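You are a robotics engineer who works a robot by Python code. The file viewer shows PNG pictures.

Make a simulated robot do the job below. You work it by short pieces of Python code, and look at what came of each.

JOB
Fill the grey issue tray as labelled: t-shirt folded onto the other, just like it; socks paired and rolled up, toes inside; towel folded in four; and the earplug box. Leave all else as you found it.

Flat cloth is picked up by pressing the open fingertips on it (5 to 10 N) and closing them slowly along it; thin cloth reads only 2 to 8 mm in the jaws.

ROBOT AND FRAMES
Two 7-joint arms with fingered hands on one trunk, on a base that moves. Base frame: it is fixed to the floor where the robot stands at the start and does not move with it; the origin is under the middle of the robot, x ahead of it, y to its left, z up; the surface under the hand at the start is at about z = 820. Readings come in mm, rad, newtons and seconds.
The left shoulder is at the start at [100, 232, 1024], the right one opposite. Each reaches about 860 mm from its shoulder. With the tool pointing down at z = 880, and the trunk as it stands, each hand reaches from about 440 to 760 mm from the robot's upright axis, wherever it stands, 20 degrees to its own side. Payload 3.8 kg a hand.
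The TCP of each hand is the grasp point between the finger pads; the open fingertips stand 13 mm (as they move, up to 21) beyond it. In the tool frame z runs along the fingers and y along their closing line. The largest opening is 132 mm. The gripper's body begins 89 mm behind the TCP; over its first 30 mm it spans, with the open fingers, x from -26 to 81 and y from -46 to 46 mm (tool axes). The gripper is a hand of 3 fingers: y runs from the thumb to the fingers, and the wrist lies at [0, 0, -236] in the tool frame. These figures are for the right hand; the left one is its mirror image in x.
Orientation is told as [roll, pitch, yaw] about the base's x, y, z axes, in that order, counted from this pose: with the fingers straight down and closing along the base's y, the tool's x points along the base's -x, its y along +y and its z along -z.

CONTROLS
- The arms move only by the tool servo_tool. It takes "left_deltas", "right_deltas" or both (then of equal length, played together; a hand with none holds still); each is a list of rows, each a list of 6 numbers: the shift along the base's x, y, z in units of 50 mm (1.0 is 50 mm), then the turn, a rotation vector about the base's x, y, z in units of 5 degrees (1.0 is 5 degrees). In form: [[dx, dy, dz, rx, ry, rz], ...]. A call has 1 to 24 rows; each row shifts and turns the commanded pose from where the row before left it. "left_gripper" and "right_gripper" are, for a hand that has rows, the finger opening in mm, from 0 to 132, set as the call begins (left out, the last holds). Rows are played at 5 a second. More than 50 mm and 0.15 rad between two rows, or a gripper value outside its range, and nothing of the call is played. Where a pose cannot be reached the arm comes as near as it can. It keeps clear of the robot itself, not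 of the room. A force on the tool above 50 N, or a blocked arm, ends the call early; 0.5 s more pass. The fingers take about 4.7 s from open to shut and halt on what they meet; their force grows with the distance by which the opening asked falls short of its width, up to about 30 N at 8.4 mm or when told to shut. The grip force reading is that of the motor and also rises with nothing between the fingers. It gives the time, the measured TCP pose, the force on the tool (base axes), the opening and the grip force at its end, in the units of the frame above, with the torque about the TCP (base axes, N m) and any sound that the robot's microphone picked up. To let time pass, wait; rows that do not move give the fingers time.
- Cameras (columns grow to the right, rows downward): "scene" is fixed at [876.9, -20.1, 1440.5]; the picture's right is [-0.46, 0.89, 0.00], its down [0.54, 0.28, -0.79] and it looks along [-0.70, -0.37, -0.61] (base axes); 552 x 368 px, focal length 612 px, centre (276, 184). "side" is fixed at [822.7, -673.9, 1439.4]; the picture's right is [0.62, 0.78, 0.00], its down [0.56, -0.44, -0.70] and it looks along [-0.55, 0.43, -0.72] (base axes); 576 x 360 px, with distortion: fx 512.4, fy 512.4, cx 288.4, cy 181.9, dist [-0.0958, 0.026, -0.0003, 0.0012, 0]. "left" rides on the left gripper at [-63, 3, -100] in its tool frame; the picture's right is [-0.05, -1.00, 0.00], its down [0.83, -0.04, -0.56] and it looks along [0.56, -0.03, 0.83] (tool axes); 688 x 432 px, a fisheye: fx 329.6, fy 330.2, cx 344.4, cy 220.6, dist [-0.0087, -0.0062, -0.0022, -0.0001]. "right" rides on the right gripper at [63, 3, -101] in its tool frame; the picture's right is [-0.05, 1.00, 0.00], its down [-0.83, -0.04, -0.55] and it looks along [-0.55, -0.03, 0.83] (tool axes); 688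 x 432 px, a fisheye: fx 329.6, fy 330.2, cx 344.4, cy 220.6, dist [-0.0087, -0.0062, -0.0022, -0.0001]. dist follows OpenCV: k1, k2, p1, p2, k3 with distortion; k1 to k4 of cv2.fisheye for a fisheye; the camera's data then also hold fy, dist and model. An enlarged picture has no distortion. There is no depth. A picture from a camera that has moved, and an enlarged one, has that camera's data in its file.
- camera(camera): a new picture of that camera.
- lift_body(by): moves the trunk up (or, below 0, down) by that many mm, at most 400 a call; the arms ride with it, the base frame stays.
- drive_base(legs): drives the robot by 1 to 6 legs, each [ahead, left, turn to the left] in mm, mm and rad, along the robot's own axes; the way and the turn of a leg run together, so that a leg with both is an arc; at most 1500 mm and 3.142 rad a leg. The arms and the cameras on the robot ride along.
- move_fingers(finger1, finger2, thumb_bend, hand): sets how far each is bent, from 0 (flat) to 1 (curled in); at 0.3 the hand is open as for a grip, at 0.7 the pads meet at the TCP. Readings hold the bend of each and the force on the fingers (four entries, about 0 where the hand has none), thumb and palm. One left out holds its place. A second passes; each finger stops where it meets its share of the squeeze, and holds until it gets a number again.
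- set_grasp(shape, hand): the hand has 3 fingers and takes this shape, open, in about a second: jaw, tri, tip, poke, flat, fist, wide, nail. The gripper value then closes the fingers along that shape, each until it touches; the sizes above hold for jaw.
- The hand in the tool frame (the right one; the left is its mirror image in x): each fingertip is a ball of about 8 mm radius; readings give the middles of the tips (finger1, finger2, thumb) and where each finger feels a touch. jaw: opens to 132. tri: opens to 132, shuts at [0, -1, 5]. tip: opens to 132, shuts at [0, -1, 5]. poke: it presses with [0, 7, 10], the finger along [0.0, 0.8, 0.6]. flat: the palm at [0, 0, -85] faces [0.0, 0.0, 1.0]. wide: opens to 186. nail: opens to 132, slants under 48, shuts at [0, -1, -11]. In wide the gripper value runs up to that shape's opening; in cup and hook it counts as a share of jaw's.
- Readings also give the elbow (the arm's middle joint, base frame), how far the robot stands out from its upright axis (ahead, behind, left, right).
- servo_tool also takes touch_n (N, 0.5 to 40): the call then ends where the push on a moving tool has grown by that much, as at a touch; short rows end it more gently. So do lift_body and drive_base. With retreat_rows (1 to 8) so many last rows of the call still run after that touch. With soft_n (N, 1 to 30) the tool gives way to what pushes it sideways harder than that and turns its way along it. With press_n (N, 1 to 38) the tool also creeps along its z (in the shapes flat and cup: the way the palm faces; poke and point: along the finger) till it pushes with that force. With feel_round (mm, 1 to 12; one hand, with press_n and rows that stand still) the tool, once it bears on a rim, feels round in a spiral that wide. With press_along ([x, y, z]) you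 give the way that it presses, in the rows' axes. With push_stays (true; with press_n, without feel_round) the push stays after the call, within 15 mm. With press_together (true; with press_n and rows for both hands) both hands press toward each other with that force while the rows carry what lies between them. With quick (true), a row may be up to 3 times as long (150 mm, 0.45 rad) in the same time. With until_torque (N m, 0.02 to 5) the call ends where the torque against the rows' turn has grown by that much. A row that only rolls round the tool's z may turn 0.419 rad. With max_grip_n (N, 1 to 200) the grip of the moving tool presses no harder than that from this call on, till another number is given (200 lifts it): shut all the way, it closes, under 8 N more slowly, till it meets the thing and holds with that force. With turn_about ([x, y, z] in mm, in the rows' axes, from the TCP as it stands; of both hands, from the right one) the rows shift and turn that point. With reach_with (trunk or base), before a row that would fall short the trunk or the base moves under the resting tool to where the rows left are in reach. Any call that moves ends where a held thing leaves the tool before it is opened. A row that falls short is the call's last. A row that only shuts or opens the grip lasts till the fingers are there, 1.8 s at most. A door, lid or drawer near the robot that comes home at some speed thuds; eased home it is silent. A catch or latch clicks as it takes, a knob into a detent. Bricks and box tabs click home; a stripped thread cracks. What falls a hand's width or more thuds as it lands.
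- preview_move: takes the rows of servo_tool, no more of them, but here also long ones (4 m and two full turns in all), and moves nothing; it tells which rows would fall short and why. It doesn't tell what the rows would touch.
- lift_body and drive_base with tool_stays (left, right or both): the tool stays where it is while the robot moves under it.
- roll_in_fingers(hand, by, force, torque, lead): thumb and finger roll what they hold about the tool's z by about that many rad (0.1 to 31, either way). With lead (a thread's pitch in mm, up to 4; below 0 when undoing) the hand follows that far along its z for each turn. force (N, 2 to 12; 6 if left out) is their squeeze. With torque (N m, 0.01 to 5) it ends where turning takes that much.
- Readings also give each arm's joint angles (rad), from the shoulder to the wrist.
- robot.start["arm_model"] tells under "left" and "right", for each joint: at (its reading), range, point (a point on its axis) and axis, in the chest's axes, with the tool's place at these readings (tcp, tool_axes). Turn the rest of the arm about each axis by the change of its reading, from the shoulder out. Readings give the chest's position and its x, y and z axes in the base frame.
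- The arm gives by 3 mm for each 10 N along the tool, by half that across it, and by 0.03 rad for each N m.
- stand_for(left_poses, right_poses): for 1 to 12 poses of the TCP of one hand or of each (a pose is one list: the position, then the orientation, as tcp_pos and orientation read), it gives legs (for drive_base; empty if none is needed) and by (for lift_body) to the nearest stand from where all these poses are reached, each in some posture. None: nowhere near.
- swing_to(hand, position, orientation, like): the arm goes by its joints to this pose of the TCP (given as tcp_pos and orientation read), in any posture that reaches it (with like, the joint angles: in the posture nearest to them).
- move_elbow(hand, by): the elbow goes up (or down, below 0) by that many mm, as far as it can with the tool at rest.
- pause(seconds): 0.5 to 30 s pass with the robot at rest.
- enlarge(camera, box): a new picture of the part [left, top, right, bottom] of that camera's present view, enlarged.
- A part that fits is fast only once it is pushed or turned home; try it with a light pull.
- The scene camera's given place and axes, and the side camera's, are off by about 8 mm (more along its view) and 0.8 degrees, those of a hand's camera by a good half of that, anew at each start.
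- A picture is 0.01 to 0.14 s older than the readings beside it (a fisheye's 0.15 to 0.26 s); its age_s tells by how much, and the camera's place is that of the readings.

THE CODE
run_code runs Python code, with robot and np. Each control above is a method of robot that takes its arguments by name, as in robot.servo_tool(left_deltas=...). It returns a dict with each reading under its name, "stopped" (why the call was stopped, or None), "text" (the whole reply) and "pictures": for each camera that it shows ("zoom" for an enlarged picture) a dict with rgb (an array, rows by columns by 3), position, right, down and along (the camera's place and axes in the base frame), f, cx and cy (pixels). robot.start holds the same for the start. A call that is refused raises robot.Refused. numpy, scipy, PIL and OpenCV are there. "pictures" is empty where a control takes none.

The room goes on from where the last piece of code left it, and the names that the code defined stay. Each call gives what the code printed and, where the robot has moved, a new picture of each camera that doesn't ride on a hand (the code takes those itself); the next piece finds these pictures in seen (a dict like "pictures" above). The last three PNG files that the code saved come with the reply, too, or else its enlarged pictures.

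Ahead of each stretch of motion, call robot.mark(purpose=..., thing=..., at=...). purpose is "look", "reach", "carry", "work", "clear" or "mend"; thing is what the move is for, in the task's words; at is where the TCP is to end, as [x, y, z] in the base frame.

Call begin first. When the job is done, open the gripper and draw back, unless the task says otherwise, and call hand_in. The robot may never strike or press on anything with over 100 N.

Request:
begin()

```text
The code runs in /workdir/runs/start0.
time: 0.0
left_tcp_pos: [372.1, -19.1, 957.3]
left_orientation: [0.003, 0.007, -0.004]
left_wrist_force: [0.0, 0.0, 0.0]
left_wrist_torque: [0.0, 0.0, 0.0]
left_opening: 131.9
left_gripper_force: 0.0
left_shape: jaw
left_bend: [0.3, 0.3, 0.3]
left_finger forces: [0.1, 0.0, 0.0, 0.0, 0.0, 0.1]
left_fingertips: [[-12.0, 74.2, 4.1], [11.8, 74.0, 5.0], [0.3, -75.8, 4.1]]
left_joint angles: [2.435, 0.756, -1.192, 1.901, -1.127, 1.691, 0.164]
left_elbow: [396.1, 275.0, 1146.1]
right_tcp_pos: [336.4, -442.9, 978.4]
right_orientation: [-0.004, -0.004, -0.01]
right_wrist_force: [0.0, 0.0, 0.0]
right_wrist_torque: [0.0, 0.0, 0.0]
right_opening: 131.9
right_gripper_force: 0.1
right_shape: jaw
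right_bend: [0.3, 0.3, 0.3]
right_finger forces: [0.0, 0.1, 0.1, 0.0, 0.0, 0.0]
right_fingertips: [[12.6, 74.3, 4.6], [-11.9, 73.6, 4.2], [0.2, -75.2, 3.9]]
right_joint angles: [-0.983, 1.684, 1.983, 1.963, -1.147, 1.888, 2.072]
right_elbow: [78.1, -550.0, 1109.9]
trunk travel left (down, up): [-311.0, 170.0]
robot x, y, heading: [-0.9, -0.0, 0.0]
stands out: [460.0, 290.0, 330.0, 620.0]
chest position: [53.4, -0.2, 1012.0]
chest axes: [[0.8496, 0.0, -0.5274], [0.0, 1.0, 0.0], [0.5274, 0.0, 0.8496]]
at 0 s; pictures: scene, side
```

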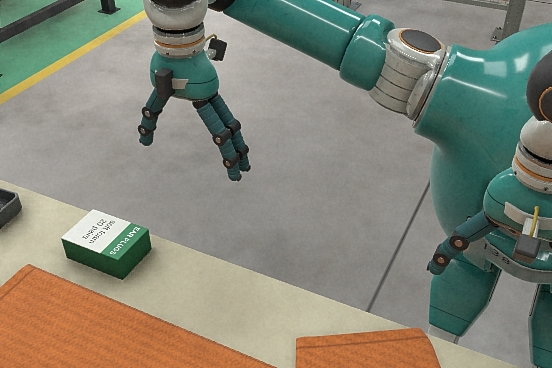

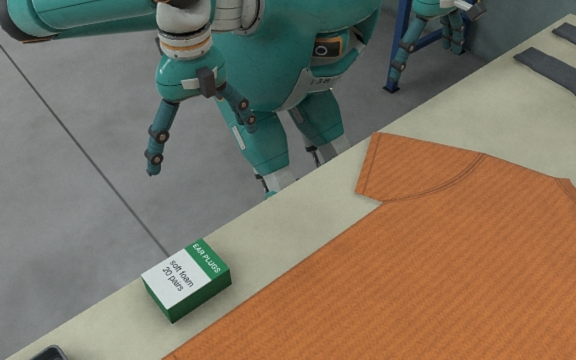

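```python
import numpy as np, cv2
from PIL import Image
print(robot.start.keys())
print(robot.start['arm_model'])
def save(p,name,scale=1):
    im=Image.fromarray(np.asarray(p['rgb']).astype(np.uint8))
    if scale!=1: im=im.resize((int(im.width*scale),int(im.height*scale)),Image.LANCZOS)
    im.save(name)
L=robot.camera(camera='left'); R=robot.camera(camera='right')
print(L['text'])
for k,v in L['pictures']['left'].items():
    if k!='rgb': print(k,v)
for k,v in R['pictures']['right'].items():
    if k!='rgb': print(k,v)
save(L['pictures']['left'],'l.png',2); save(R['pictures']['right'],'r.png',2)
```

```text
dict_keys(['stopped', 'text', 'time', 'left_tcp_pos', 'left_orientation', 'left_wrist_force', 'left_wrist_torque', 'left_opening', 'left_gripper_force', 'left_shape', 'left_bend', 'left_finger forces', 'left_fingertips', 'left_joint angles', 'left_elbow', 'right_tcp_pos', 'right_orientation', 'right_wrist_force', 'right_wrist_torque', 'right_opening', 'right_gripper_force', 'right_shape', 'right_bend', 'right_finger forces', 'right_fingertips', 'right_joint angles', 'right_elbow', 'trunk travel left (down, up)', 'robot x, y, heading', 'stands out', 'chest position', 'chest axes', 'pictures', 'arm_model'])
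{'left': {'at': [2.43473, 0.7566, -1.19171, 1.89997, -1.12836, 1.69087, 0.16493], 'range': [[-1.15192, 2.96706], [-0.40143, 2.56563], [-2.56563, 2.56563], [0.03491, 2.51327], [-2.86234, 2.86234], [-2.00713, 2.00713], [-3.00197, 3.00197]], 'point': [[20.0, 173.9, 0.0], [33.3, 232.3, 34.3], [89.6, 253.5, 110.0], [220.8, 274.7, 294.8], [217.6, 178.4, 320.6], [176.5, -19.8, 323.2], [205.2, -19.6, 276.2]], 'axis': [[0.0, -0.9553, -0.2955], [-0.7604, -0.1919, 0.6205], [-0.583, -0.2195, -0.7823], [0.8123, -0.1756, -0.5561], [0.203, 0.9791, -0.0127], [0.8419, -0.1679, 0.5129], [-0.5207, -0.0034, 0.8537]], 'slides': [False, False, False, False, False, False, False], 'tcp': [299.6, -18.9, 121.4], 'tool_axes': [[-0.8537, 0.0038, -0.5207], [0.0015, 1.0, 0.0049], [0.5207, 0.0034, -0.8537]]}, 'right': {'at': [-0.98192, 1.68477, 1.98269, 1.96402, -1.14598, 1.8888, 2.07205], 'range': [[-1.15192, 2.96706], [-0.40143, 2.56563], [-2.56563, 2.56563], [0.03491, 2.51327], [-2.86234, 2.86234], [-2.00713, 2.00713], [-3.00197, 3.00197]], 'point': [[20.0, -173.9, 0.0], [3.0, -240.2, 8.7], [-11.8, -334.0, 27.3], [-30.9, -550.2, 95.7], [22.8, -533.0, 177.9], [133.1, -442.0, 321.1], [162.2, -442.2, 274.5]], 'axis': [[0.0, -0.9553, 0.2955], [-0.5554, 0.2457, 0.7945], [-0.1537, -0.9692, 0.1923], [-0.8361, 0.2313, 0.4974], [0.5453, 0.4492, 0.7077], [-0.3991, 0.8816, -0.2521], [0.5297, -0.0028, -0.8482]], 'slides': [False, False, False, False, False, False, False], 'tcp': [258.3, -442.7, 120.7], 'tool_axes': [[-0.8481, 0.0097, -0.5297], [0.0097, 1.0, 0.0027], [0.5297, -0.0028, -0.8482]]}}
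taken
position [ 436.2  -17.6 1057.4]
right [ 0.0485 -0.9989 -0.0042]
down [-0.8265 -0.0425  0.5613]
along [-0.5608 -0.0237 -0.8276]
f 329.6
cx 344.4
cy 220.6
fy 330.2
dist [-0.0087 -0.0062 -0.0022 -0.0001]
model fisheye
age_s 0.239
position [ 273.3 -438.2 1078.4]
right [ 0.0613  0.9981 -0.0023]
down [ 0.8285 -0.0497  0.5577]
along [ 0.5565 -0.0361 -0.83  ]
f 329.6
cx 344.4
cy 220.6
fy 330.2
dist [-0.0087 -0.0062 -0.0022 -0.0001]
model fisheye
age_s 0.234
at 0 s; pictures: l.png, r.png
```

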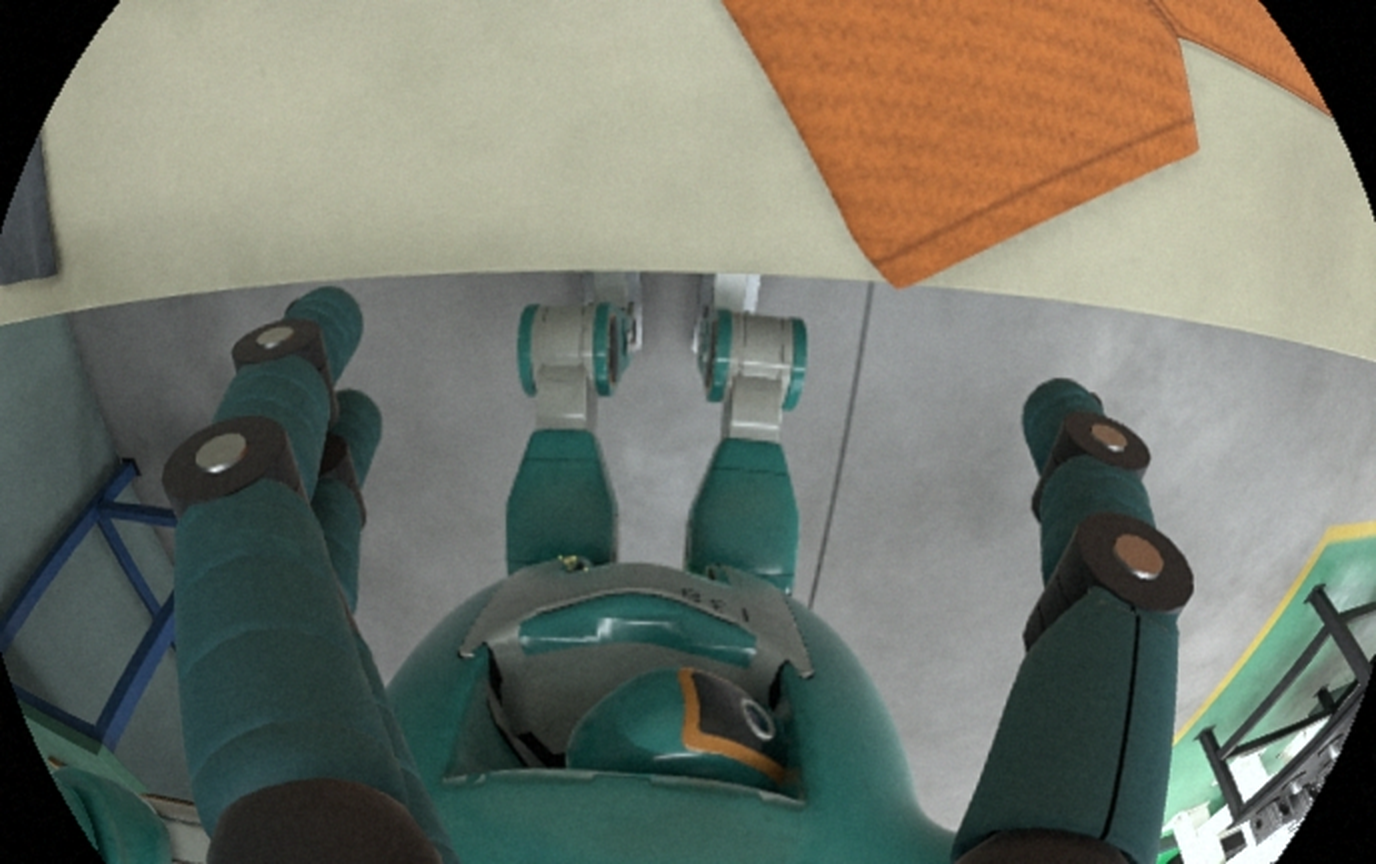

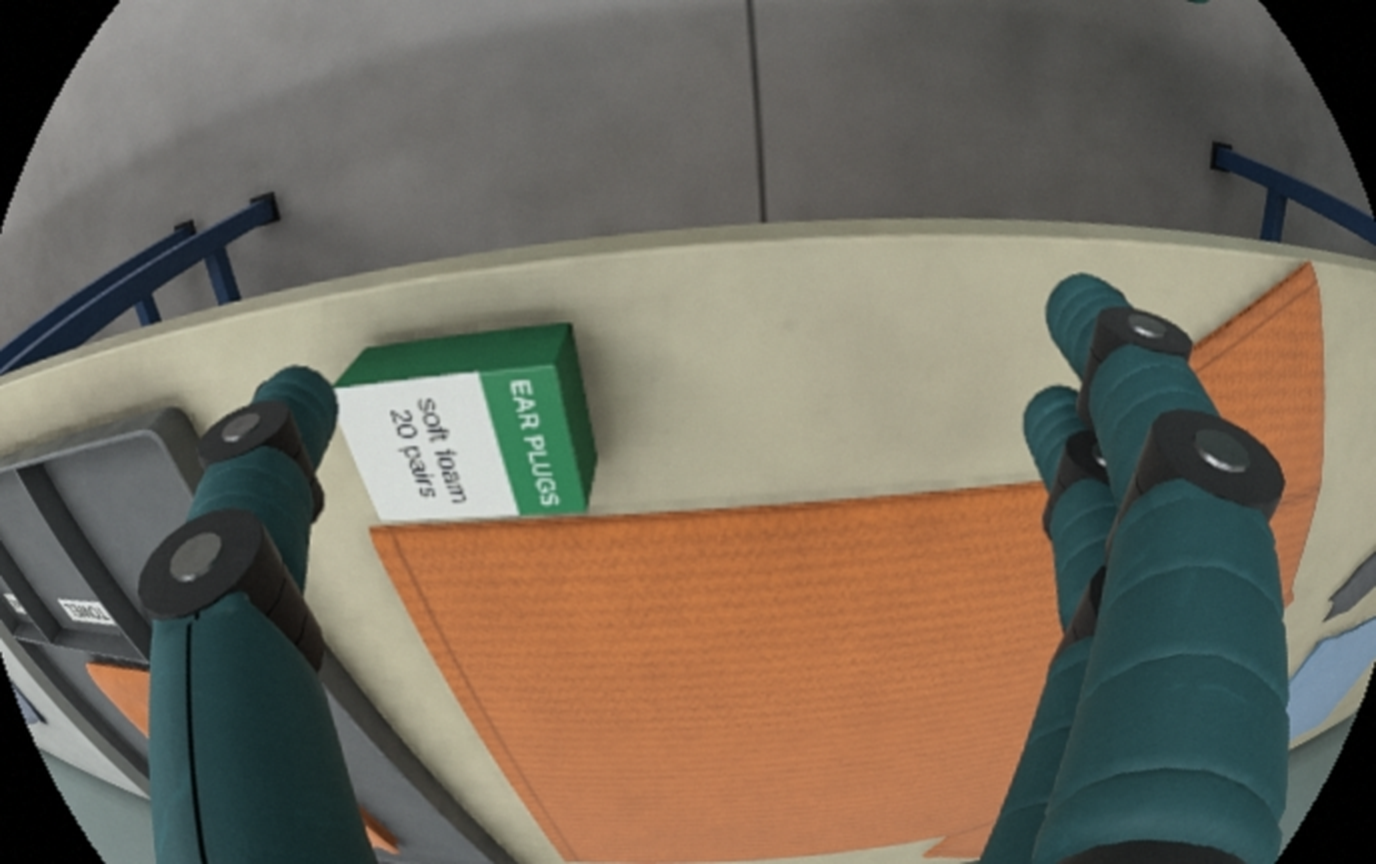

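```python
from scipy.spatial.transform import Rotation as Rot
from PIL import ImageDraw
def project(p,P):
    P=np.asarray(P,float); d=P-np.array(p['position'])
    x=d@np.array(p['right']); y=d@np.array(p['down']); z=d@np.array(p['along'])
    fx=p['f']; fy=p.get('fy',fx) or fx
    dist=p.get('dist',None); model=p.get('model',None)
    if model=='fisheye':
        r=np.hypot(x,y); th=np.arctan2(r,z); k=dist
        td=th*(1+k[0]*th**2+k[1]*th**4+k[2]*th**6+k[3]*th**8)
        s=td/np.maximum(r,1e-9); u=fx*x*s+p['cx']; v=fy*y*s+p['cy']; ok=th<1.15
    else:
        zz=np.maximum(z,1e-6); a=x/zz; b=y/zz; ok=(z>1)&(a*a+b*b<1.2)
        if dist is not None and len(dist):
            k1,k2,p1,p2,k3=dist; r2=a*a+b*b; rad=1+k1*r2+k2*r2**2+k3*r2**3
            a,b=a*rad+2*p1*a*b+p2*(r2+2*a*a), b*rad+p1*(r2+2*b*b)+2*p2*a*b
        u=fx*a+p['cx']; v=fy*b+p['cy']
    return u,v,ok
def ray(p,u,v):
    fx=p['f']; fy=p.get('fy',fx) or fx
    a=(u-p['cx'])/fx; b=(v-p['cy'])/fy
    dist=p.get('dist',None); model=p.get('model',None)
    if model=='fisheye':
        td=np.hypot(a,b); th=td; k=dist
        for _ in range(20): th=td/(1+k[0]*th**2+k[1]*th**4+k[2]*th**6+k[3]*th**8)
        s=np.sin(th)/max(td,1e-9); c=np.array([a*s,b*s,np.cos(th)])
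    else:
        if dist is not None and len(dist):
            k1,k2,p1,p2,k3=dist; a0,b0=a,b
            for _ in range(20):
                r2=a*a+b*b; rad=1+k1*r2+k2*r2**2+k3*r2**3
                a=(a0-2*p1*a*b-p2*(r2+2*a*a))/rad; b=(b0-p1*(r2+2*b*b)-2*p2*a*b)/rad
        c=np.array([a,b,1.])
    d=c[0]*np.array(p['right'])+c[1]*np.array(p['down'])+c[2]*np.array(p['along'])
    return np.array(p['position'],float),d/np.linalg.norm(d)
def onz(p,u,v,z=820):
    o,d=ray(p,u,v); return o+d*(z-o[2])/d[2]
def tri(obs):
    A=np.zeros((3,3)); b=np.zeros(3)
    for p,u,v in obs:
        o,d=ray(p,u,v); M=np.eye(3)-np.outer(d,d); A+=M; b+=M@o
    X=np.linalg.solve(A,b)
    return X,[float(np.linalg.norm(np.cross(X-ray(p,u,v)[0],ray(p,u,v)[1]))) for p,u,v in obs]
def ortho(p,xr,yr,z=820,s=1.0):
    # top view: up=+x, left=+y ; s px per mm
    xs=np.arange(xr[1],xr[0],-1/s); ys=np.arange(yr[1],yr[0],-1/s)
    Y,X=np.meshgrid(ys,xs); P=np.stack([X,Y,np.full_like(X,z)],-1)
    u,v,ok=project(p,P); rgb=np.asarray(p['rgb']).astype(np.uint8)
    ok&=(u>=0)&(v>=0)&(u<rgb.shape[1]-1)&(v<rgb.shape[0]-1)
    im=cv2.remap(rgb,u.astype(np.float32),v.astype(np.float32),cv2.INTER_CUBIC); im[~ok]=0
    return im,ok
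def grid(im,xr,yr,s,step=100):
    I=Image.fromarray(im); D=ImageDraw.Draw(I,'RGBA')
    for x in range(int(np.ceil(xr[0]/step))*step,int(xr[1])+1,step):
        r=(xr[1]-x)*s; D.line([(0,r),(I.width,r)],fill=(255,255,0,70)); D.text((2,r+1),str(x),fill=(255,255,0,255))
    for y in range(int(np.ceil(yr[0]/step))*step,int(yr[1])+1,step):
        c=(yr[1]-y)*s; D.line([(c,0),(c,I.height)],fill=(255,255,0,70)); D.text((c+2,2),str(y),fill=(255,255,0,255))
    return I
def top(ps,xr,yr,name,z=820,s=1.0,step=100):
    if isinstance(ps,dict): ps=[ps]
    out=None
    for p in ps[::-1]:
        im,ok=ortho(p,xr,yr,z,s)
        if out is None: out=im
        else: out[ok]=im[ok]
    grid(out,xr,yr,s,step).save(name)
P0=robot.start['pictures']; pl0=L['pictures']['left']; pr0=R['pictures']['right']
for k in P0: print(k,{a:b for a,b in P0[k].items() if a!='rgb'})
top([P0['side'],P0['scene']],(200,1200),(-1200,700),'a.png',s=0.8)
top([pr0],(200,1300),(-1400,700),'b.png',s=0.7)
top([pl0],(200,1200),(-1200,700),'c.png',s=0.8)
```

```text
scene {'position': array([ 876.9,  -20.1, 1440.5]), 'right': array([-0.4622,  0.8868,  0.    ]), 'down': array([ 0.539 ,  0.2809, -0.7941]), 'along': array([-0.7042, -0.3671, -0.6078]), 'f': 611.6, 'cx': 276.0, 'cy': 184.0, 'age_s': 0.077}
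right {'position': array([ 273.3, -438.2, 1078.4]), 'right': array([ 0.0613,  0.9981, -0.0023]), 'down': array([ 0.8285, -0.0497,  0.5577]), 'along': array([ 0.5565, -0.0361, -0.83  ]), 'f': 329.6, 'cx': 344.4, 'cy': 220.6, 'fy': 330.2, 'dist': array([-0.0087, -0.0062, -0.0022, -0.0001]), 'model': 'fisheye', 'age_s': 0.234}
left {'position': array([ 436.2,  -17.6, 1057.4]), 'right': array([ 0.0485, -0.9989, -0.0042]), 'down': array([-0.8265, -0.0425,  0.5613]), 'along': array([-0.5608, -0.0237, -0.8276]), 'f': 329.6, 'cx': 344.4, 'cy': 220.6, 'fy': 330.2, 'dist': array([-0.0087, -0.0062, -0.0022, -0.0001]), 'model': 'fisheye', 'age_s': 0.239}
side {'position': array([ 822.7, -673.9, 1439.4]), 'right': array([0.622, 0.783, 0.   ]), 'down': array([ 0.5601, -0.4449, -0.6988]), 'along': array([-0.5472,  0.4346, -0.7153]), 'f': 512.4, 'cx': 288.4, 'cy': 181.9, 'fy': 512.4, 'dist': array([-0.0958,  0.026 , -0.0003,  0.0012,  0.    ]), 'model': 'radial', 'age_s': 0.088}
at 0 s; pictures: a.png, b.png, c.png
```

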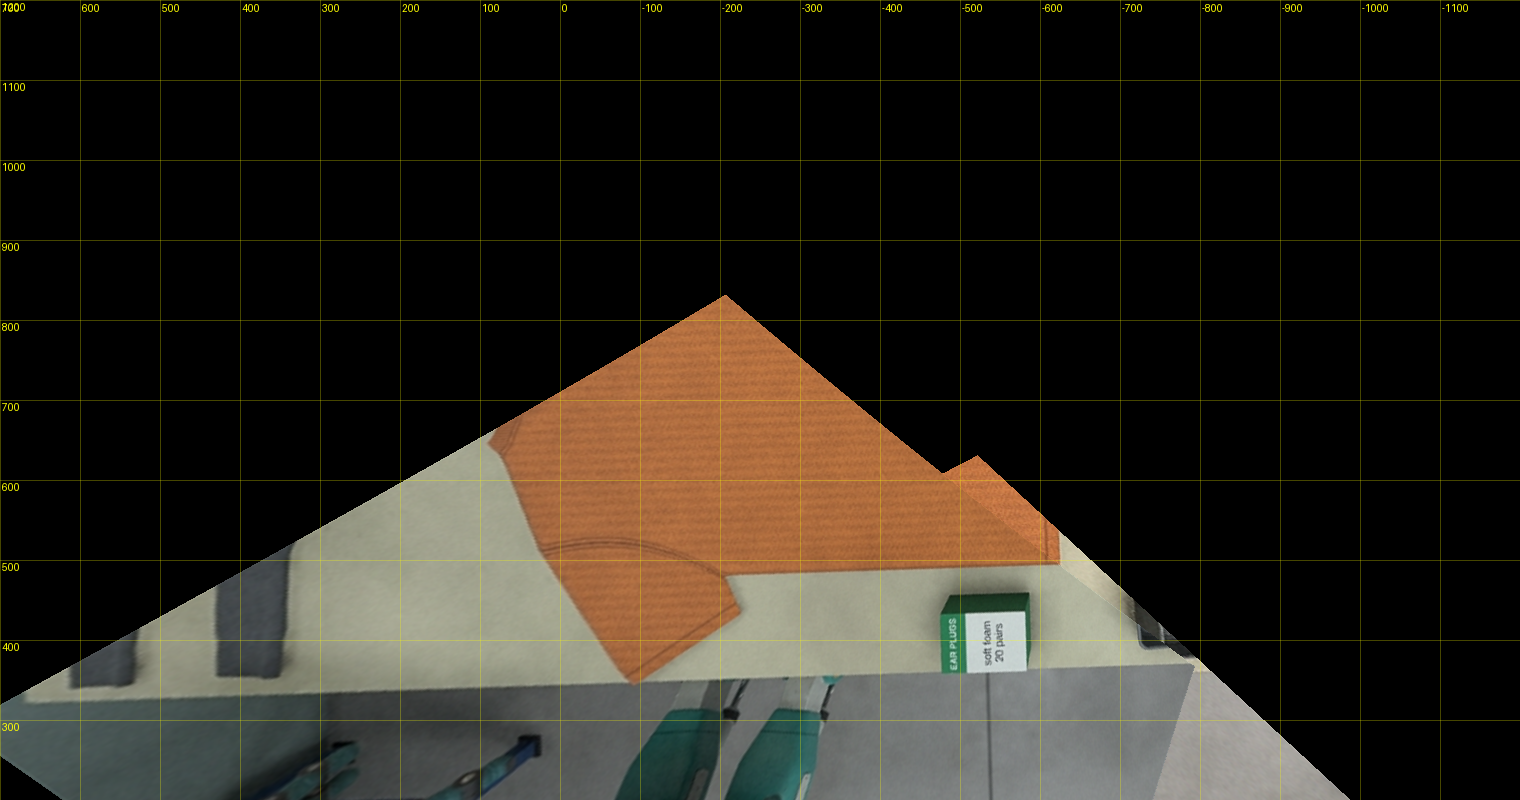

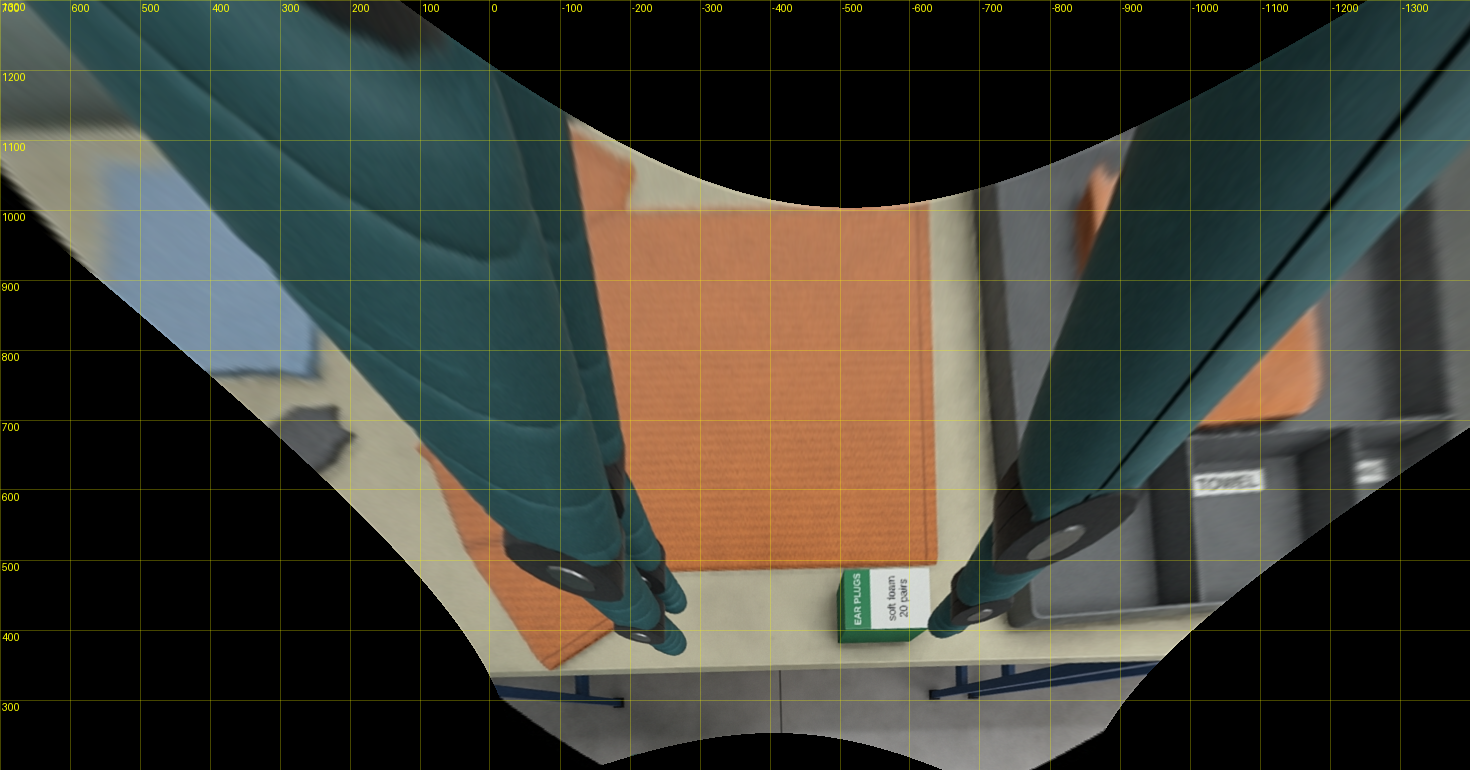

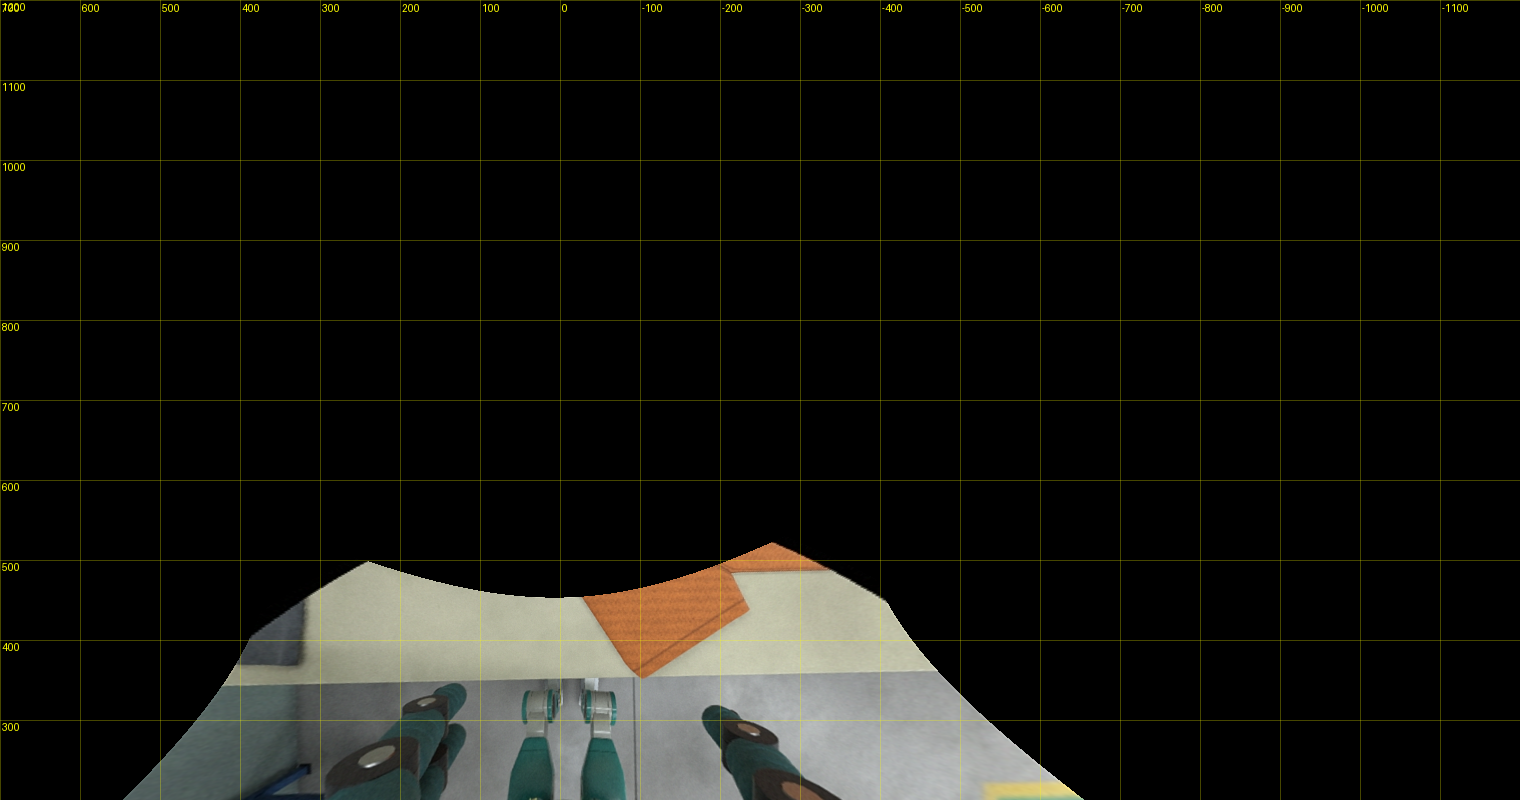

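```python
R0=np.diag([-1.,1.,-1.])
S=dict(robot.start)
def upd(r):
    global S
    for k,v in r.items():
        if k not in('pictures',): S[k]=v
    return r
def pos(h): return np.array(S[h+'_tcp_pos'],float)
def rot(h): return Rot.from_euler('xyz',S[h+'_orientation'])
def E(roll=0,pitch=0,yaw=0): return Rot.from_euler('xyz',[roll,pitch,yaw],degrees=True)
def seg(p0,r0,p1,r1,n,ease=False):
    ts=np.linspace(0,1,n+1)
    if ease: ts=0.5*ts+0.5*(0.5-0.5*np.cos(np.pi*ts))
    rv=(r1*r0.inv()).as_rotvec()
    return [(np.array(p0)+(np.array(p1)-np.array(p0))*t,Rot.from_rotvec(rv*t)*r0) for t in ts[1:]]
def rows_of(p0,r0,poses):
    rows=[]
    for p,r in poses:
        rows.append(list((np.array(p)-p0)/50)+list(np.degrees((r*r0.inv()).as_rotvec())/5)); p0,r0=np.array(p),r
    return [[float(a) for a in r] for r in rows]
def nrows(p0,r0,p1,r1,v=40,w=7.5):
    return max(1,int(np.ceil(max(np.linalg.norm(np.array(p1)-p0)/v,np.degrees((r1*r0.inv()).magnitude())/w))))
def plan(tg,v=40,w=7.5):
    # tg: {hand:[(p,r),...]} same number of waypoints ; returns {hand:poses}
    cur={h:(pos(h),rot(h)) for h in tg}; out={h:[] for h in tg}
    m=len(next(iter(tg.values())))
    for i in range(m):
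        n=max(nrows(*cur[h],tg[h][i][0],tg[h][i][1] if tg[h][i][1] is not None else cur[h][1],v if np.isscalar(v) else v[i],w) for h in tg)
        for h in tg:
            p,r=tg[h][i]; r=cur[h][1] if r is None else r
            out[h]+=seg(*cur[h],p,r,n); cur[h]=(np.array(p,float),r)
    return out
def brief(hs=('left','right')):
    for h in hs:
        print(h,np.round(pos(h),1),np.round(np.degrees(S[h+'_orientation']),1),'F',S[h+'_wrist_force'],'open',S[h+'_opening'],'grip',S[h+'_gripper_force'],'ff',S[h+'_finger forces'],'q',S[h+'_joint angles'],'elb',S[h+'_elbow'])
    print('t',S['time'],'stopped',S['stopped'],'base',S['robot x, y, heading'],'chest',S['chest position'],S['trunk travel left (down, up)'])
def play(poses,grip={},**kw):
    rows={h:rows_of(pos(h),rot(h),poses[h]) for h in poses}
    n=len(next(iter(rows.values()))); r=None
    for i in range(0,n,24):
        a={h+'_deltas':rows[h][i:i+24] for h in rows}
        if i==0:
            for h in grip: a[h+'_gripper']=grip[h]
        r=upd(robot.servo_tool(**a,**kw))
        if r['stopped']: print('STOPPED',r['stopped']); break
    return r
def go(tg,grip={},v=40,w=7.5,**kw): return play(plan(tg,v,w),grip,**kw)
def prev(tg):
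    a={h+'_deltas':rows_of(pos(h),rot(h),tg[h]) for h in tg}
    r=robot.preview_move(**a); print(r['text']); return r
def cam(c):
    r=robot.camera(camera=c); return r['pictures'][c]
r=prev({'right':[([500,-700,1230],E(0,0,-45))],'left':[([560,150,1230],E(0,0,-90))]})
print({k:v for k,v in r.items() if k!='text'})
```

```text
left hand would fall short: row 1 (row 1: joint 1, 6 at its end (1 is at the shoulder); short by 69.0 mm and 0.279 rad; the last pose is in reach with the trunk moved by 50.0 mm; with reach_with the robot looks for a place from which the rows are in reach)
right hand would fall short: row 1 (row 1: joint 1, 6 at its end (1 is at the shoulder); short by 325.0 mm and 0.628 rad; no clear posture reaches the last pose from here; it does with the base 141.0 mm ahead and -141.0 to the left and the trunk moved by 150.0; with reach_with the robot looks for a place from which the rows are in reach)
left fingertips at the last pose, as now bent (base frame): [[634.0, 138.0, 1225.0], [634.0, 162.0, 1225.0], [485.0, 150.0, 1226.0]]
right fingertips at the last pose, as now bent (base frame): [[544.0, -639.0, 1225.0], [561.0, -656.0, 1225.0], [447.0, -753.0, 1226.0]]
{'stopped': None, 'left hand would fall short': 'row 1 (row 1: joint 1, 6 at its end (1 is at the shoulder); short by 69.0 mm and 0.279 rad; the last pose is in reach with the trunk moved by 50.0 mm; with reach_with the robot looks for a place from which the rows are in reach)', 'right hand would fall short': 'row 1 (row 1: joint 1, 6 at its end (1 is at the shoulder); short by 325.0 mm and 0.628 rad; no clear posture reaches the last pose from here; it does with the base 141.0 mm ahead and -141.0 to the left and the trunk moved by 150.0; with reach_with the robot looks for a place from which the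 rows are in reach)', 'left fingertips at the last pose, as now bent (base frame)': [[634.0, 138.0, 1225.0], [634.0, 162.0, 1225.0], [485.0, 150.0, 1226.0]], 'right fingertips at the last pose, as now bent (base frame)': [[544.0, -639.0, 1225.0], [561.0, -656.0, 1225.0], [447.0, -753.0, 1226.0]], 'pictures': {}}
at 0 s; pictures: scene, side
```

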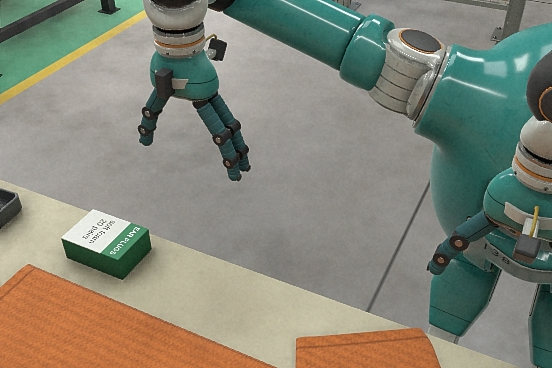

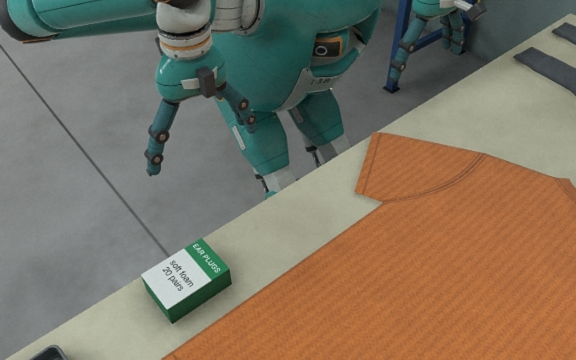

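```python
from scipy.optimize import least_squares
AM=robot.start['arm_model']
def fk_chest(h,q):
    m=AM[h]; Rm=np.eye(3); t=np.zeros(3); pts=[]
    for i in range(7):
        a=np.array(m['axis'][i]); a=a/np.linalg.norm(a); p=np.array(m['point'][i])
        pts.append(Rm@p+t)
        Ri=Rot.from_rotvec(a*(q[i]-m['at'][i])).as_matrix(); ti=p-Ri@p
        t=Rm@ti+t; Rm=Rm@Ri
    return Rm@np.array(m['tcp'])+t, Rm@np.array(m['tool_axes']).T, pts
def chest(): return np.array(S['chest position'],float),np.array(S['chest axes']).T
def fk(h,q,ch=None):
    c,C=ch or chest(); p,Rm,pts=fk_chest(h,q); return c+C@p,C@Rm,[c+C@x for x in pts]
for h in('left','right'):
    p,Rm,pts=fk(h,S[h+'_joint angles']); print(h,p,np.round(Rm,3)); print(np.round(pts))
def ik(h,p,r,q0=None,ch=None,margin=0.05,reg=0.5):
    rg=np.array(AM[h]['range']); lo=rg[:,0]+margin; hi=rg[:,1]-margin
    q0=np.clip(np.array(S[h+'_joint angles'] if q0 is None else q0,float),lo+1e-3,hi-1e-3)
    Rt=r.as_matrix()@R0
    def f(q):
        pp,Rm,_=fk(h,q,ch)
        return np.r_[pp-p,200*Rot.from_matrix(Rm@Rt.T).as_rotvec(),reg*(q-q0)]
    s=least_squares(f,q0,bounds=(lo,hi),max_nfev=60)
    e=f(s.x); return s.x,np.linalg.norm(e[:3]),np.linalg.norm(e[3:6])/200
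for h,p,r in [('right',[550,-650,1150],E(0,-25,-45)),('right',[550,-650,1200],E(0,-35,-45)),('right',[550,-700,1200],E(-20,-20,-45)),('right',[550,-700,1100],E(0,0,-45)),
              ('left',[560,150,1150],E(0,0,-90)),('left',[600,200,1200],E(0,-30,-90))]:
    q,e,er=ik(h,np.array(p),r); print(h,p,np.round(q,2),round(e,1),round(er,3))
```

```text
left [371.2917547  -19.03079085 956.933939  ] [[-1.     0.006 -0.009]
 [ 0.006  1.     0.005]
 [ 0.009  0.005 -1.   ]]
[[  70.  174. 1001.]
 [ 100.  232. 1024.]
 [ 188.  253. 1058.]
 [ 396.  274. 1146.]
 [ 407.  178. 1170.]
 [ 373.  -20. 1193.]
 [ 373.  -20. 1138.]]
right [ 336.69569749 -443.44088157  978.33009544] [[-1.     0.012  0.004]
 [ 0.012  1.    -0.003]
 [-0.004 -0.003 -1.   ]]
[[  70. -174. 1001.]
 [  61. -240. 1018.]
 [  58. -334. 1041.]
 [  77. -550. 1110.]
 [ 166. -533. 1151.]
 [ 336. -443. 1215.]
 [ 336. -443. 1160.]]
right [550, -650, 1150] [-0.34  2.52  1.28  0.2  -1.64  1.69  1.76] 8.4 0.049
right [550, -650, 1200] [-0.29  2.52  1.57  0.25 -1.98  1.66  1.78] 3.7 0.022
right [550, -700, 1200] [-0.39  2.52  1.57  0.3  -2.22  1.71  1.74] 42.1 0.248
right [550, -700, 1100] [-0.59  2.44  2.03  0.19 -2.19  1.81  1.69] 52.7 0.306
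left [560, 150, 1150] [ 2.91  0.82 -1.92  0.84 -0.85  1.96 -2.56] 0.0 0.0
left [600, 200, 1200] [ 2.9   0.83 -2.52  0.38 -0.03  1.96 -2.92] 6.5 0.039
at 0 s; pictures: none, as the robot has not moved
```

```python
z1=robot.enlarge(camera='side',box=[180,0,420,220])['pictures']['zoom']
z2=robot.enlarge(camera='scene',box=[360,100,552,368])['pictures']['zoom']
save(z1,'a.png');save(z2,'b.png')
print(z1['rgb'].shape,z2['rgb'].shape)
for ps in ([[980,-280+250,830,0,0,-1.57]],[[900,-280+250,830,0,0,-1.57]],[[1000,-280+250,830,0,-0.5,-1.57]]):
    r=robot.stand_for(left_poses=ps); print(r['text'])
```

```text
(358, 576, 3) (368, 552, 3)
legs: [[225.0, -75.0, 0.0], [0.0, 0.0, -1.047]]
by: 100.0
legs: [[225.0, -150.0, 0.0], [0.0, 0.0, -0.524]]
by: 100.0
legs: [[225.0, 0.0, 0.0], [0.0, 0.0, -1.047]]
by: 100.0
at 0 s; pictures: scene, side, a.png, b.png
```

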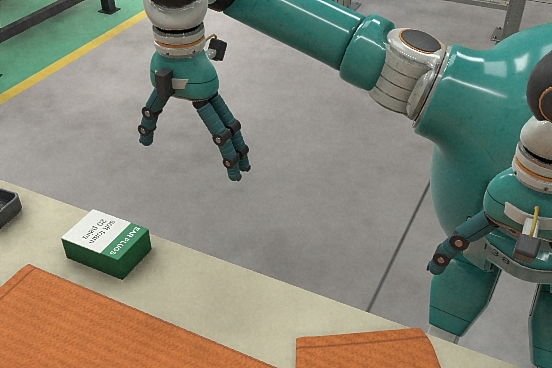

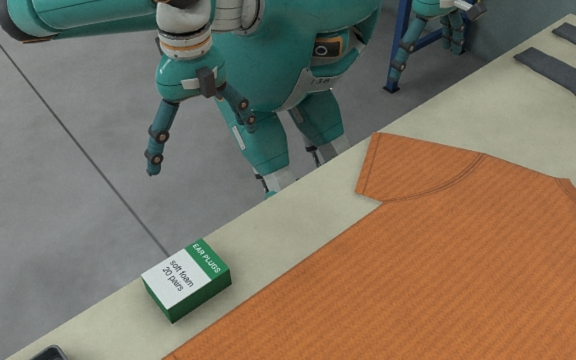

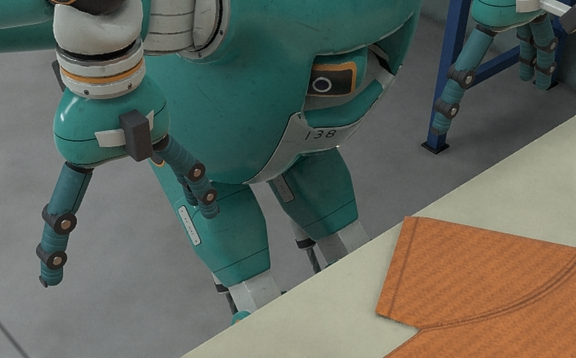

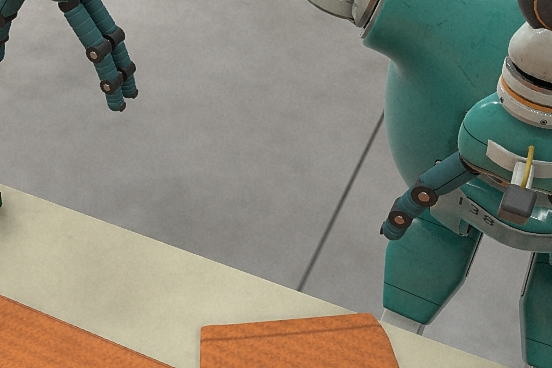

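```python
print('138',tri([(z1,320,135),(z2,480,213),(pl0,715/2,603/2)]))
print('lens',tri([(z1,322,85),(pl0,755/2,718/2)]))
print('kneeR',tri([(z1,262,277),(z2,420,322),(pl0,755/2,438/2)]))
for u,v in [(600,565),(640,575),(640,780),(640,860)]:
    o,d=ray(pl0,u/2,v/2); print(u,v,[np.round(o+d*(x-o[0])/d[0]) for x in (50,100,150,200)])
for nm,p,u,v in [('edge',pl0,300,136),('edge',pl0,600,160),('edge',pr0,380,117),('edge',pr0,150,150)]:
    print(nm,onz(p,u,v))
print('sleeve corner',tri([(P0['side'],372,132),(P0['scene'],422,328),(pl0,898/2,288/2),(pr0,1310/2,262/2)]))
print('hem corner',tri([(P0['scene'],28,264),(pr0,370/2,527/2),(P0['side'],163,358)]))
print('sleeve c2',tri([(P0['side'],355,192),(P0['scene'],296,338),(pl0,1199/2,150/2)]))
```

```text
138 (array([136.10351814, -38.43127941, 795.67433028]), [2.2499567079976477, 9.621959092381163, 9.91702024656838])
lens (array([158.86909948, -61.6137873 , 889.15198046]), [3.799475388749477, 3.799475388749465])
kneeR (array([ 65.70992709, -83.5093418 , 508.86291596]), [5.214631336005801, 21.668368058345028, 17.128048346644963])
600 565 [array([ 50.,  38., 674.]), array([100.,  31., 724.]), array([150.,  24., 773.]), array([200.,  17., 823.])]
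640 575 [array([ 50.,   5., 683.]), array([100.,   2., 732.]), array([150.,  -1., 780.]), array([200.,  -4., 829.])]
640 780 [array([ 50.,  -5., 867.]), array([100.,  -7., 892.]), array([150.,  -8., 916.]), array([200., -10., 941.])]
640 860 [array([ 50.,  -7., 923.]), array([100.,  -9., 940.]), array([150., -10., 958.]), array([200., -11., 975.])]
edge [351.11688032  13.09448845 820.        ]
edge [ 358.97051001 -268.87035224  820.        ]
edge [ 348.14245855 -414.66705425  820.        ]
edge [ 355.72522049 -627.44551616  820.        ]
sleeve corner (array([347.08251857, -95.18082769, 825.56023154]), [2.696765399412044, 6.340409445357579, 9.258919391302257, 5.71231956979171])
hem corner (array([ 491.35207142, -623.72058322,  822.65194678]), [4.512636131175978, 8.196343484533825, 6.532273003260117])
sleeve c2 (array([ 437.10225379, -226.89865428,  827.16701857]), [3.7079349656226754, 4.957832513348359, 2.922508219906475])
at 0 s; pictures: none, as the robot has not moved
```

```python
for h,p,r in [('right',[500,-520,1100],E(0,0,-45)),('right',[520,-540,1120],E(-7,-7,-45)),('right',[540,-540,1140],E(-10,-10,-45)),('right',[520,-540,1120],E(-7,-7,-60)),
              ('left',[560,250,1150],E(0,-10,90)),('left',[560,250,1150],E(0,0,-90)),('left',[560,250,1130],E(0,0,90))]:
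    r=Rot.from_euler('xy',r.as_euler('xyz')[:2])*E(0,0,np.degrees(r.as_euler('xyz')[2]))
    q,e,er=ik(h,np.array(p),r); print(h,p,np.round(q,2),round(e,1),round(er,3))
def T(yaw,tx=0,ty=0):
    # yaw first, then lean so that the fingers point toward +x by tx deg and toward +y by ty deg
    return Rot.from_rotvec(np.radians([ty,-tx,0]))*E(0,0,yaw)
print(T(0,10,0).apply([0,0,-1]),T(0,0,10).apply([0,0,-1]))
r=prev({'right':[([520,-540,1120],T(-50,7,-7))],'left':[([540,250,1130],T(90,5,0))]})
```

```text
right [500, -520, 1100] [-0.1   2.52  0.54  0.59 -0.86  1.96  2.06] 0.6 0.004
right [520, -540, 1120] [-0.22  2.46  1.07  0.58 -1.33  1.96  2.1 ] 0.0 0.0
right [540, -540, 1140] [-0.31  2.52  1.33  0.46 -1.57  1.96  2.06] 2.0 0.012
right [520, -540, 1120] [-0.22  2.46  1.07  0.58 -1.33  1.96  2.36] 0.0 0.0
left [560, 250, 1150] [ 2.79  1.17 -1.55  1.16 -1.21  1.96  0.62] 0.0 0.0
left [560, 250, 1150] [ 2.92  1.05 -1.92  0.95 -0.96  1.96 -2.68] 4.6 0.028
left [560, 250, 1130] [ 2.88  1.07 -1.89  0.99 -0.98  1.96  0.49] 0.0 0.0
[ 0.17364818  0.         -0.98480775] [ 0.          0.17364818 -0.98480775]
right hand would fall short: row 1 (row 1: joint 1, 6 at its end (1 is at the shoulder); short by 164.0 mm and 0.576 rad; another posture of the arm reaches the last pose; with reach_with the robot looks for a place from which the rows are in reach)
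left fingertips at the last pose, as now bent (base frame): [[467.0, 262.0, 1119.0], [467.0, 238.0, 1119.0], [615.0, 250.0, 1133.0]]
right fingertips at the last pose, as now bent (base frame): [[570.0, -484.0, 1114.0], [585.0, -502.0, 1118.0], [463.0, -589.0, 1115.0]]
at 0 s; pictures: scene, side
```

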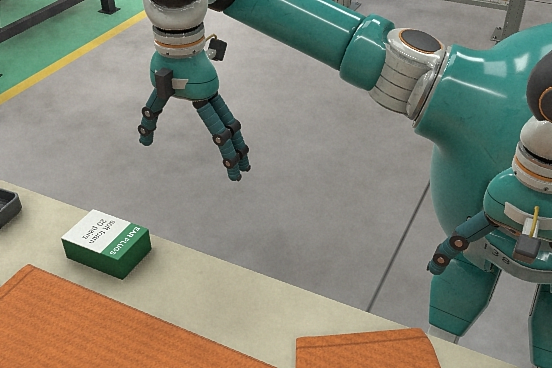

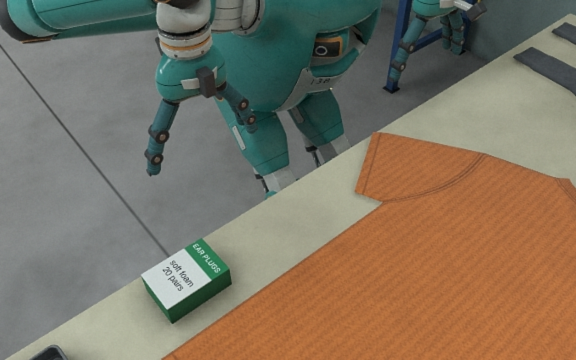

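```python
def ikbest(h,p,r,ch=None,n=12,seed=0):
    rg=np.array(AM[h]['range']); rs=np.random.RandomState(seed); out=[]
    for i in range(n):
        q0=rg[:,0]+(0.2+0.6*rs.rand(7))*(rg[:,1]-rg[:,0])
        q,e,er=ik(h,np.array(p,float),r,q0,ch,reg=0.2)
        if e<2 and er<0.02:
            m=np.min(np.minimum(q-rg[:,0],rg[:,1]-q)); out.append((m,q,fk(h,q,ch)[2][3]))
    out.sort(key=lambda x:-x[0]); return out
for p,r in [([650,-600,1150],T(110,30,-15)),([400,-330,830],T(90)),([600,-330,830],T(90))]:
    print(p)
    for m,q,el in ikbest('right',p,r)[:6]: print('  ',round(m,2),np.round(q,2),np.round(el))
r=prev({'right':[([480,-480,1020],T(50,10,0)),([650,-600,1150],T(110,30,-15))]})
```

```text
[650, -600, 1150]
   0.21 [ 2.57  1.    0.97  0.24 -1.02 -1.6   2.09] [ 330. -388. 1190.]
   0.2 [ 2.62  1.21 -1.29  0.24 -1.93  1.57 -0.83] [ 322. -400. 1191.]
   0.2 [ 2.59  1.19 -1.09  0.23 -2.11  1.59 -0.84] [ 323. -398. 1190.]
   0.19 [ 2.52  1.08  0.22  0.22 -0.22 -1.65  2.17] [ 328. -393. 1188.]
[400, -330, 830]
   0.35 [ 0.21  2.12  0.34  2.17  1.95 -1.26 -2.36] [ 177. -512. 1148.]
   0.35 [ 0.21  2.12  0.33  2.17  1.95 -1.25 -2.36] [ 177. -511. 1149.]
   0.35 [ 0.25  2.14  0.29  2.17 -1.17  1.23  0.77] [ 177. -508. 1155.]
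   0.34 [ 0.3   2.2   0.2   2.17  2.   -1.18 -2.4 ] [ 176. -499. 1169.]
   0.34 [ 0.31  2.21  0.18  2.17  2.01 -1.16 -2.4 ] [ 176. -497. 1172.]
   0.13 [ 2.16 -0.27  1.55  2.26 -1.63 -1.84  1.6 ] [362. -45. 985.]
[600, -330, 830]
   0.42 [ 1.98  1.32 -1.3   1.41 -1.44  1.59  0.54] [ 330. -459. 1057.]
   0.39 [ 1.94  1.32 -1.24  1.41  1.68 -1.61 -2.59] [ 331. -459. 1050.]
   0.32 [ 2.26 -0.    1.74  1.41 -1.58 -1.68  2.21] [ 400. -110. 1033.]
   0.3 [ 1.81  1.28 -1.02  1.4  -1.56  1.71  0.55] [ 334. -459. 1026.]
   0.21 [ 1.71  1.23 -0.84  1.4  -1.66  1.79  0.55] [ 337. -456. 1003.]
   0.2 [ 1.69  1.22 -0.8   1.4   1.47 -1.81 -2.59] [ 337. -456.  999.]
right hand would fall short: row 2 (row 2: joint 2 at its end (1 is at the shoulder); short by 50.0 mm and 0.227 rad; another posture of the arm reaches the last pose; with reach_with the robot looks for a place from which the rows are in reach)
right fingertips at the last pose, as now bent (base frame): [[593.0, -641.0, 1123.0], [588.0, -620.0, 1113.0], [715.0, -571.0, 1175.0]]
at 0 s; pictures: scene, side
```

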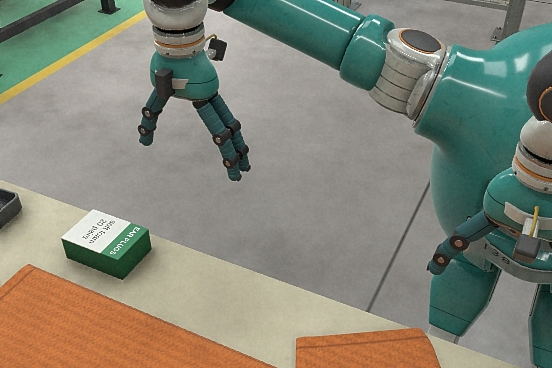

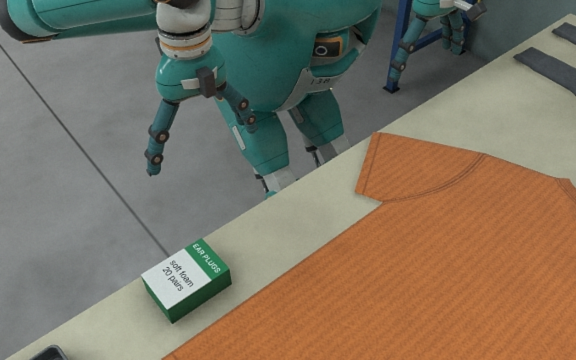

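```python
robot.mark(purpose='reach',thing='t-shirt',at=[492,-299,957])
r=upd(robot.drive_base(legs=[[120,-280,0]])); brief()
b=np.array(list(S['robot x, y, heading'][:2])+[0])
pt=b+[650,-590,1125]; rt=T(90,12,-48)
q,e,er=ik('right',pt,rt,[2.5,1.2,-1.2,0.5,-1.9,1.57,-0.2]); print(np.round(q,2),e,er)
q,e,er=ik('left',b+[570,330,1120],T(90,10,0)); print(np.round(q,2),e,er)
save(cam('right'),'a.png',2)
```

```text
left [ 492.3 -296.5  957.3] [0.2 0.4 0. ] F [0.1, 0.3, -0.1] open 131.9 grip 0.0 ff [0.0, 0.0, 0.0, 0.1, 0.1, 0.0] q [2.435, 0.756, -1.192, 1.899, -1.127, 1.691, 0.164] elb [515.9, -3.8, 1146.1]
right [ 458.2 -720.5  978.8] [-0.2 -0.2 -0.4] F [-0.2, 0.1, 0.1] open 131.9 grip 0.1 ff [0.0, 0.1, 0.0, 0.1, 0.0, 0.0] q [-0.983, 1.684, 1.983, 1.963, -1.145, 1.888, 2.072] elb [199.9, -828.8, 1110.0]
t 3.1 stopped None base [121.5, -275.3, 0.003] chest [173.6, -278.8, 1012.3] [-311.0, 170.0]
[ 2.48  1.24 -1.49  0.79 -2.27  1.74 -0.16] 0.0009328309216803777 5.658337746155507e-06
[ 2.68  1.32 -1.48  1.16 -1.31  1.96  0.45] 0.0010847427782563399 8.16731669458039e-06
at 3 s; pictures: scene, side, a.png
```

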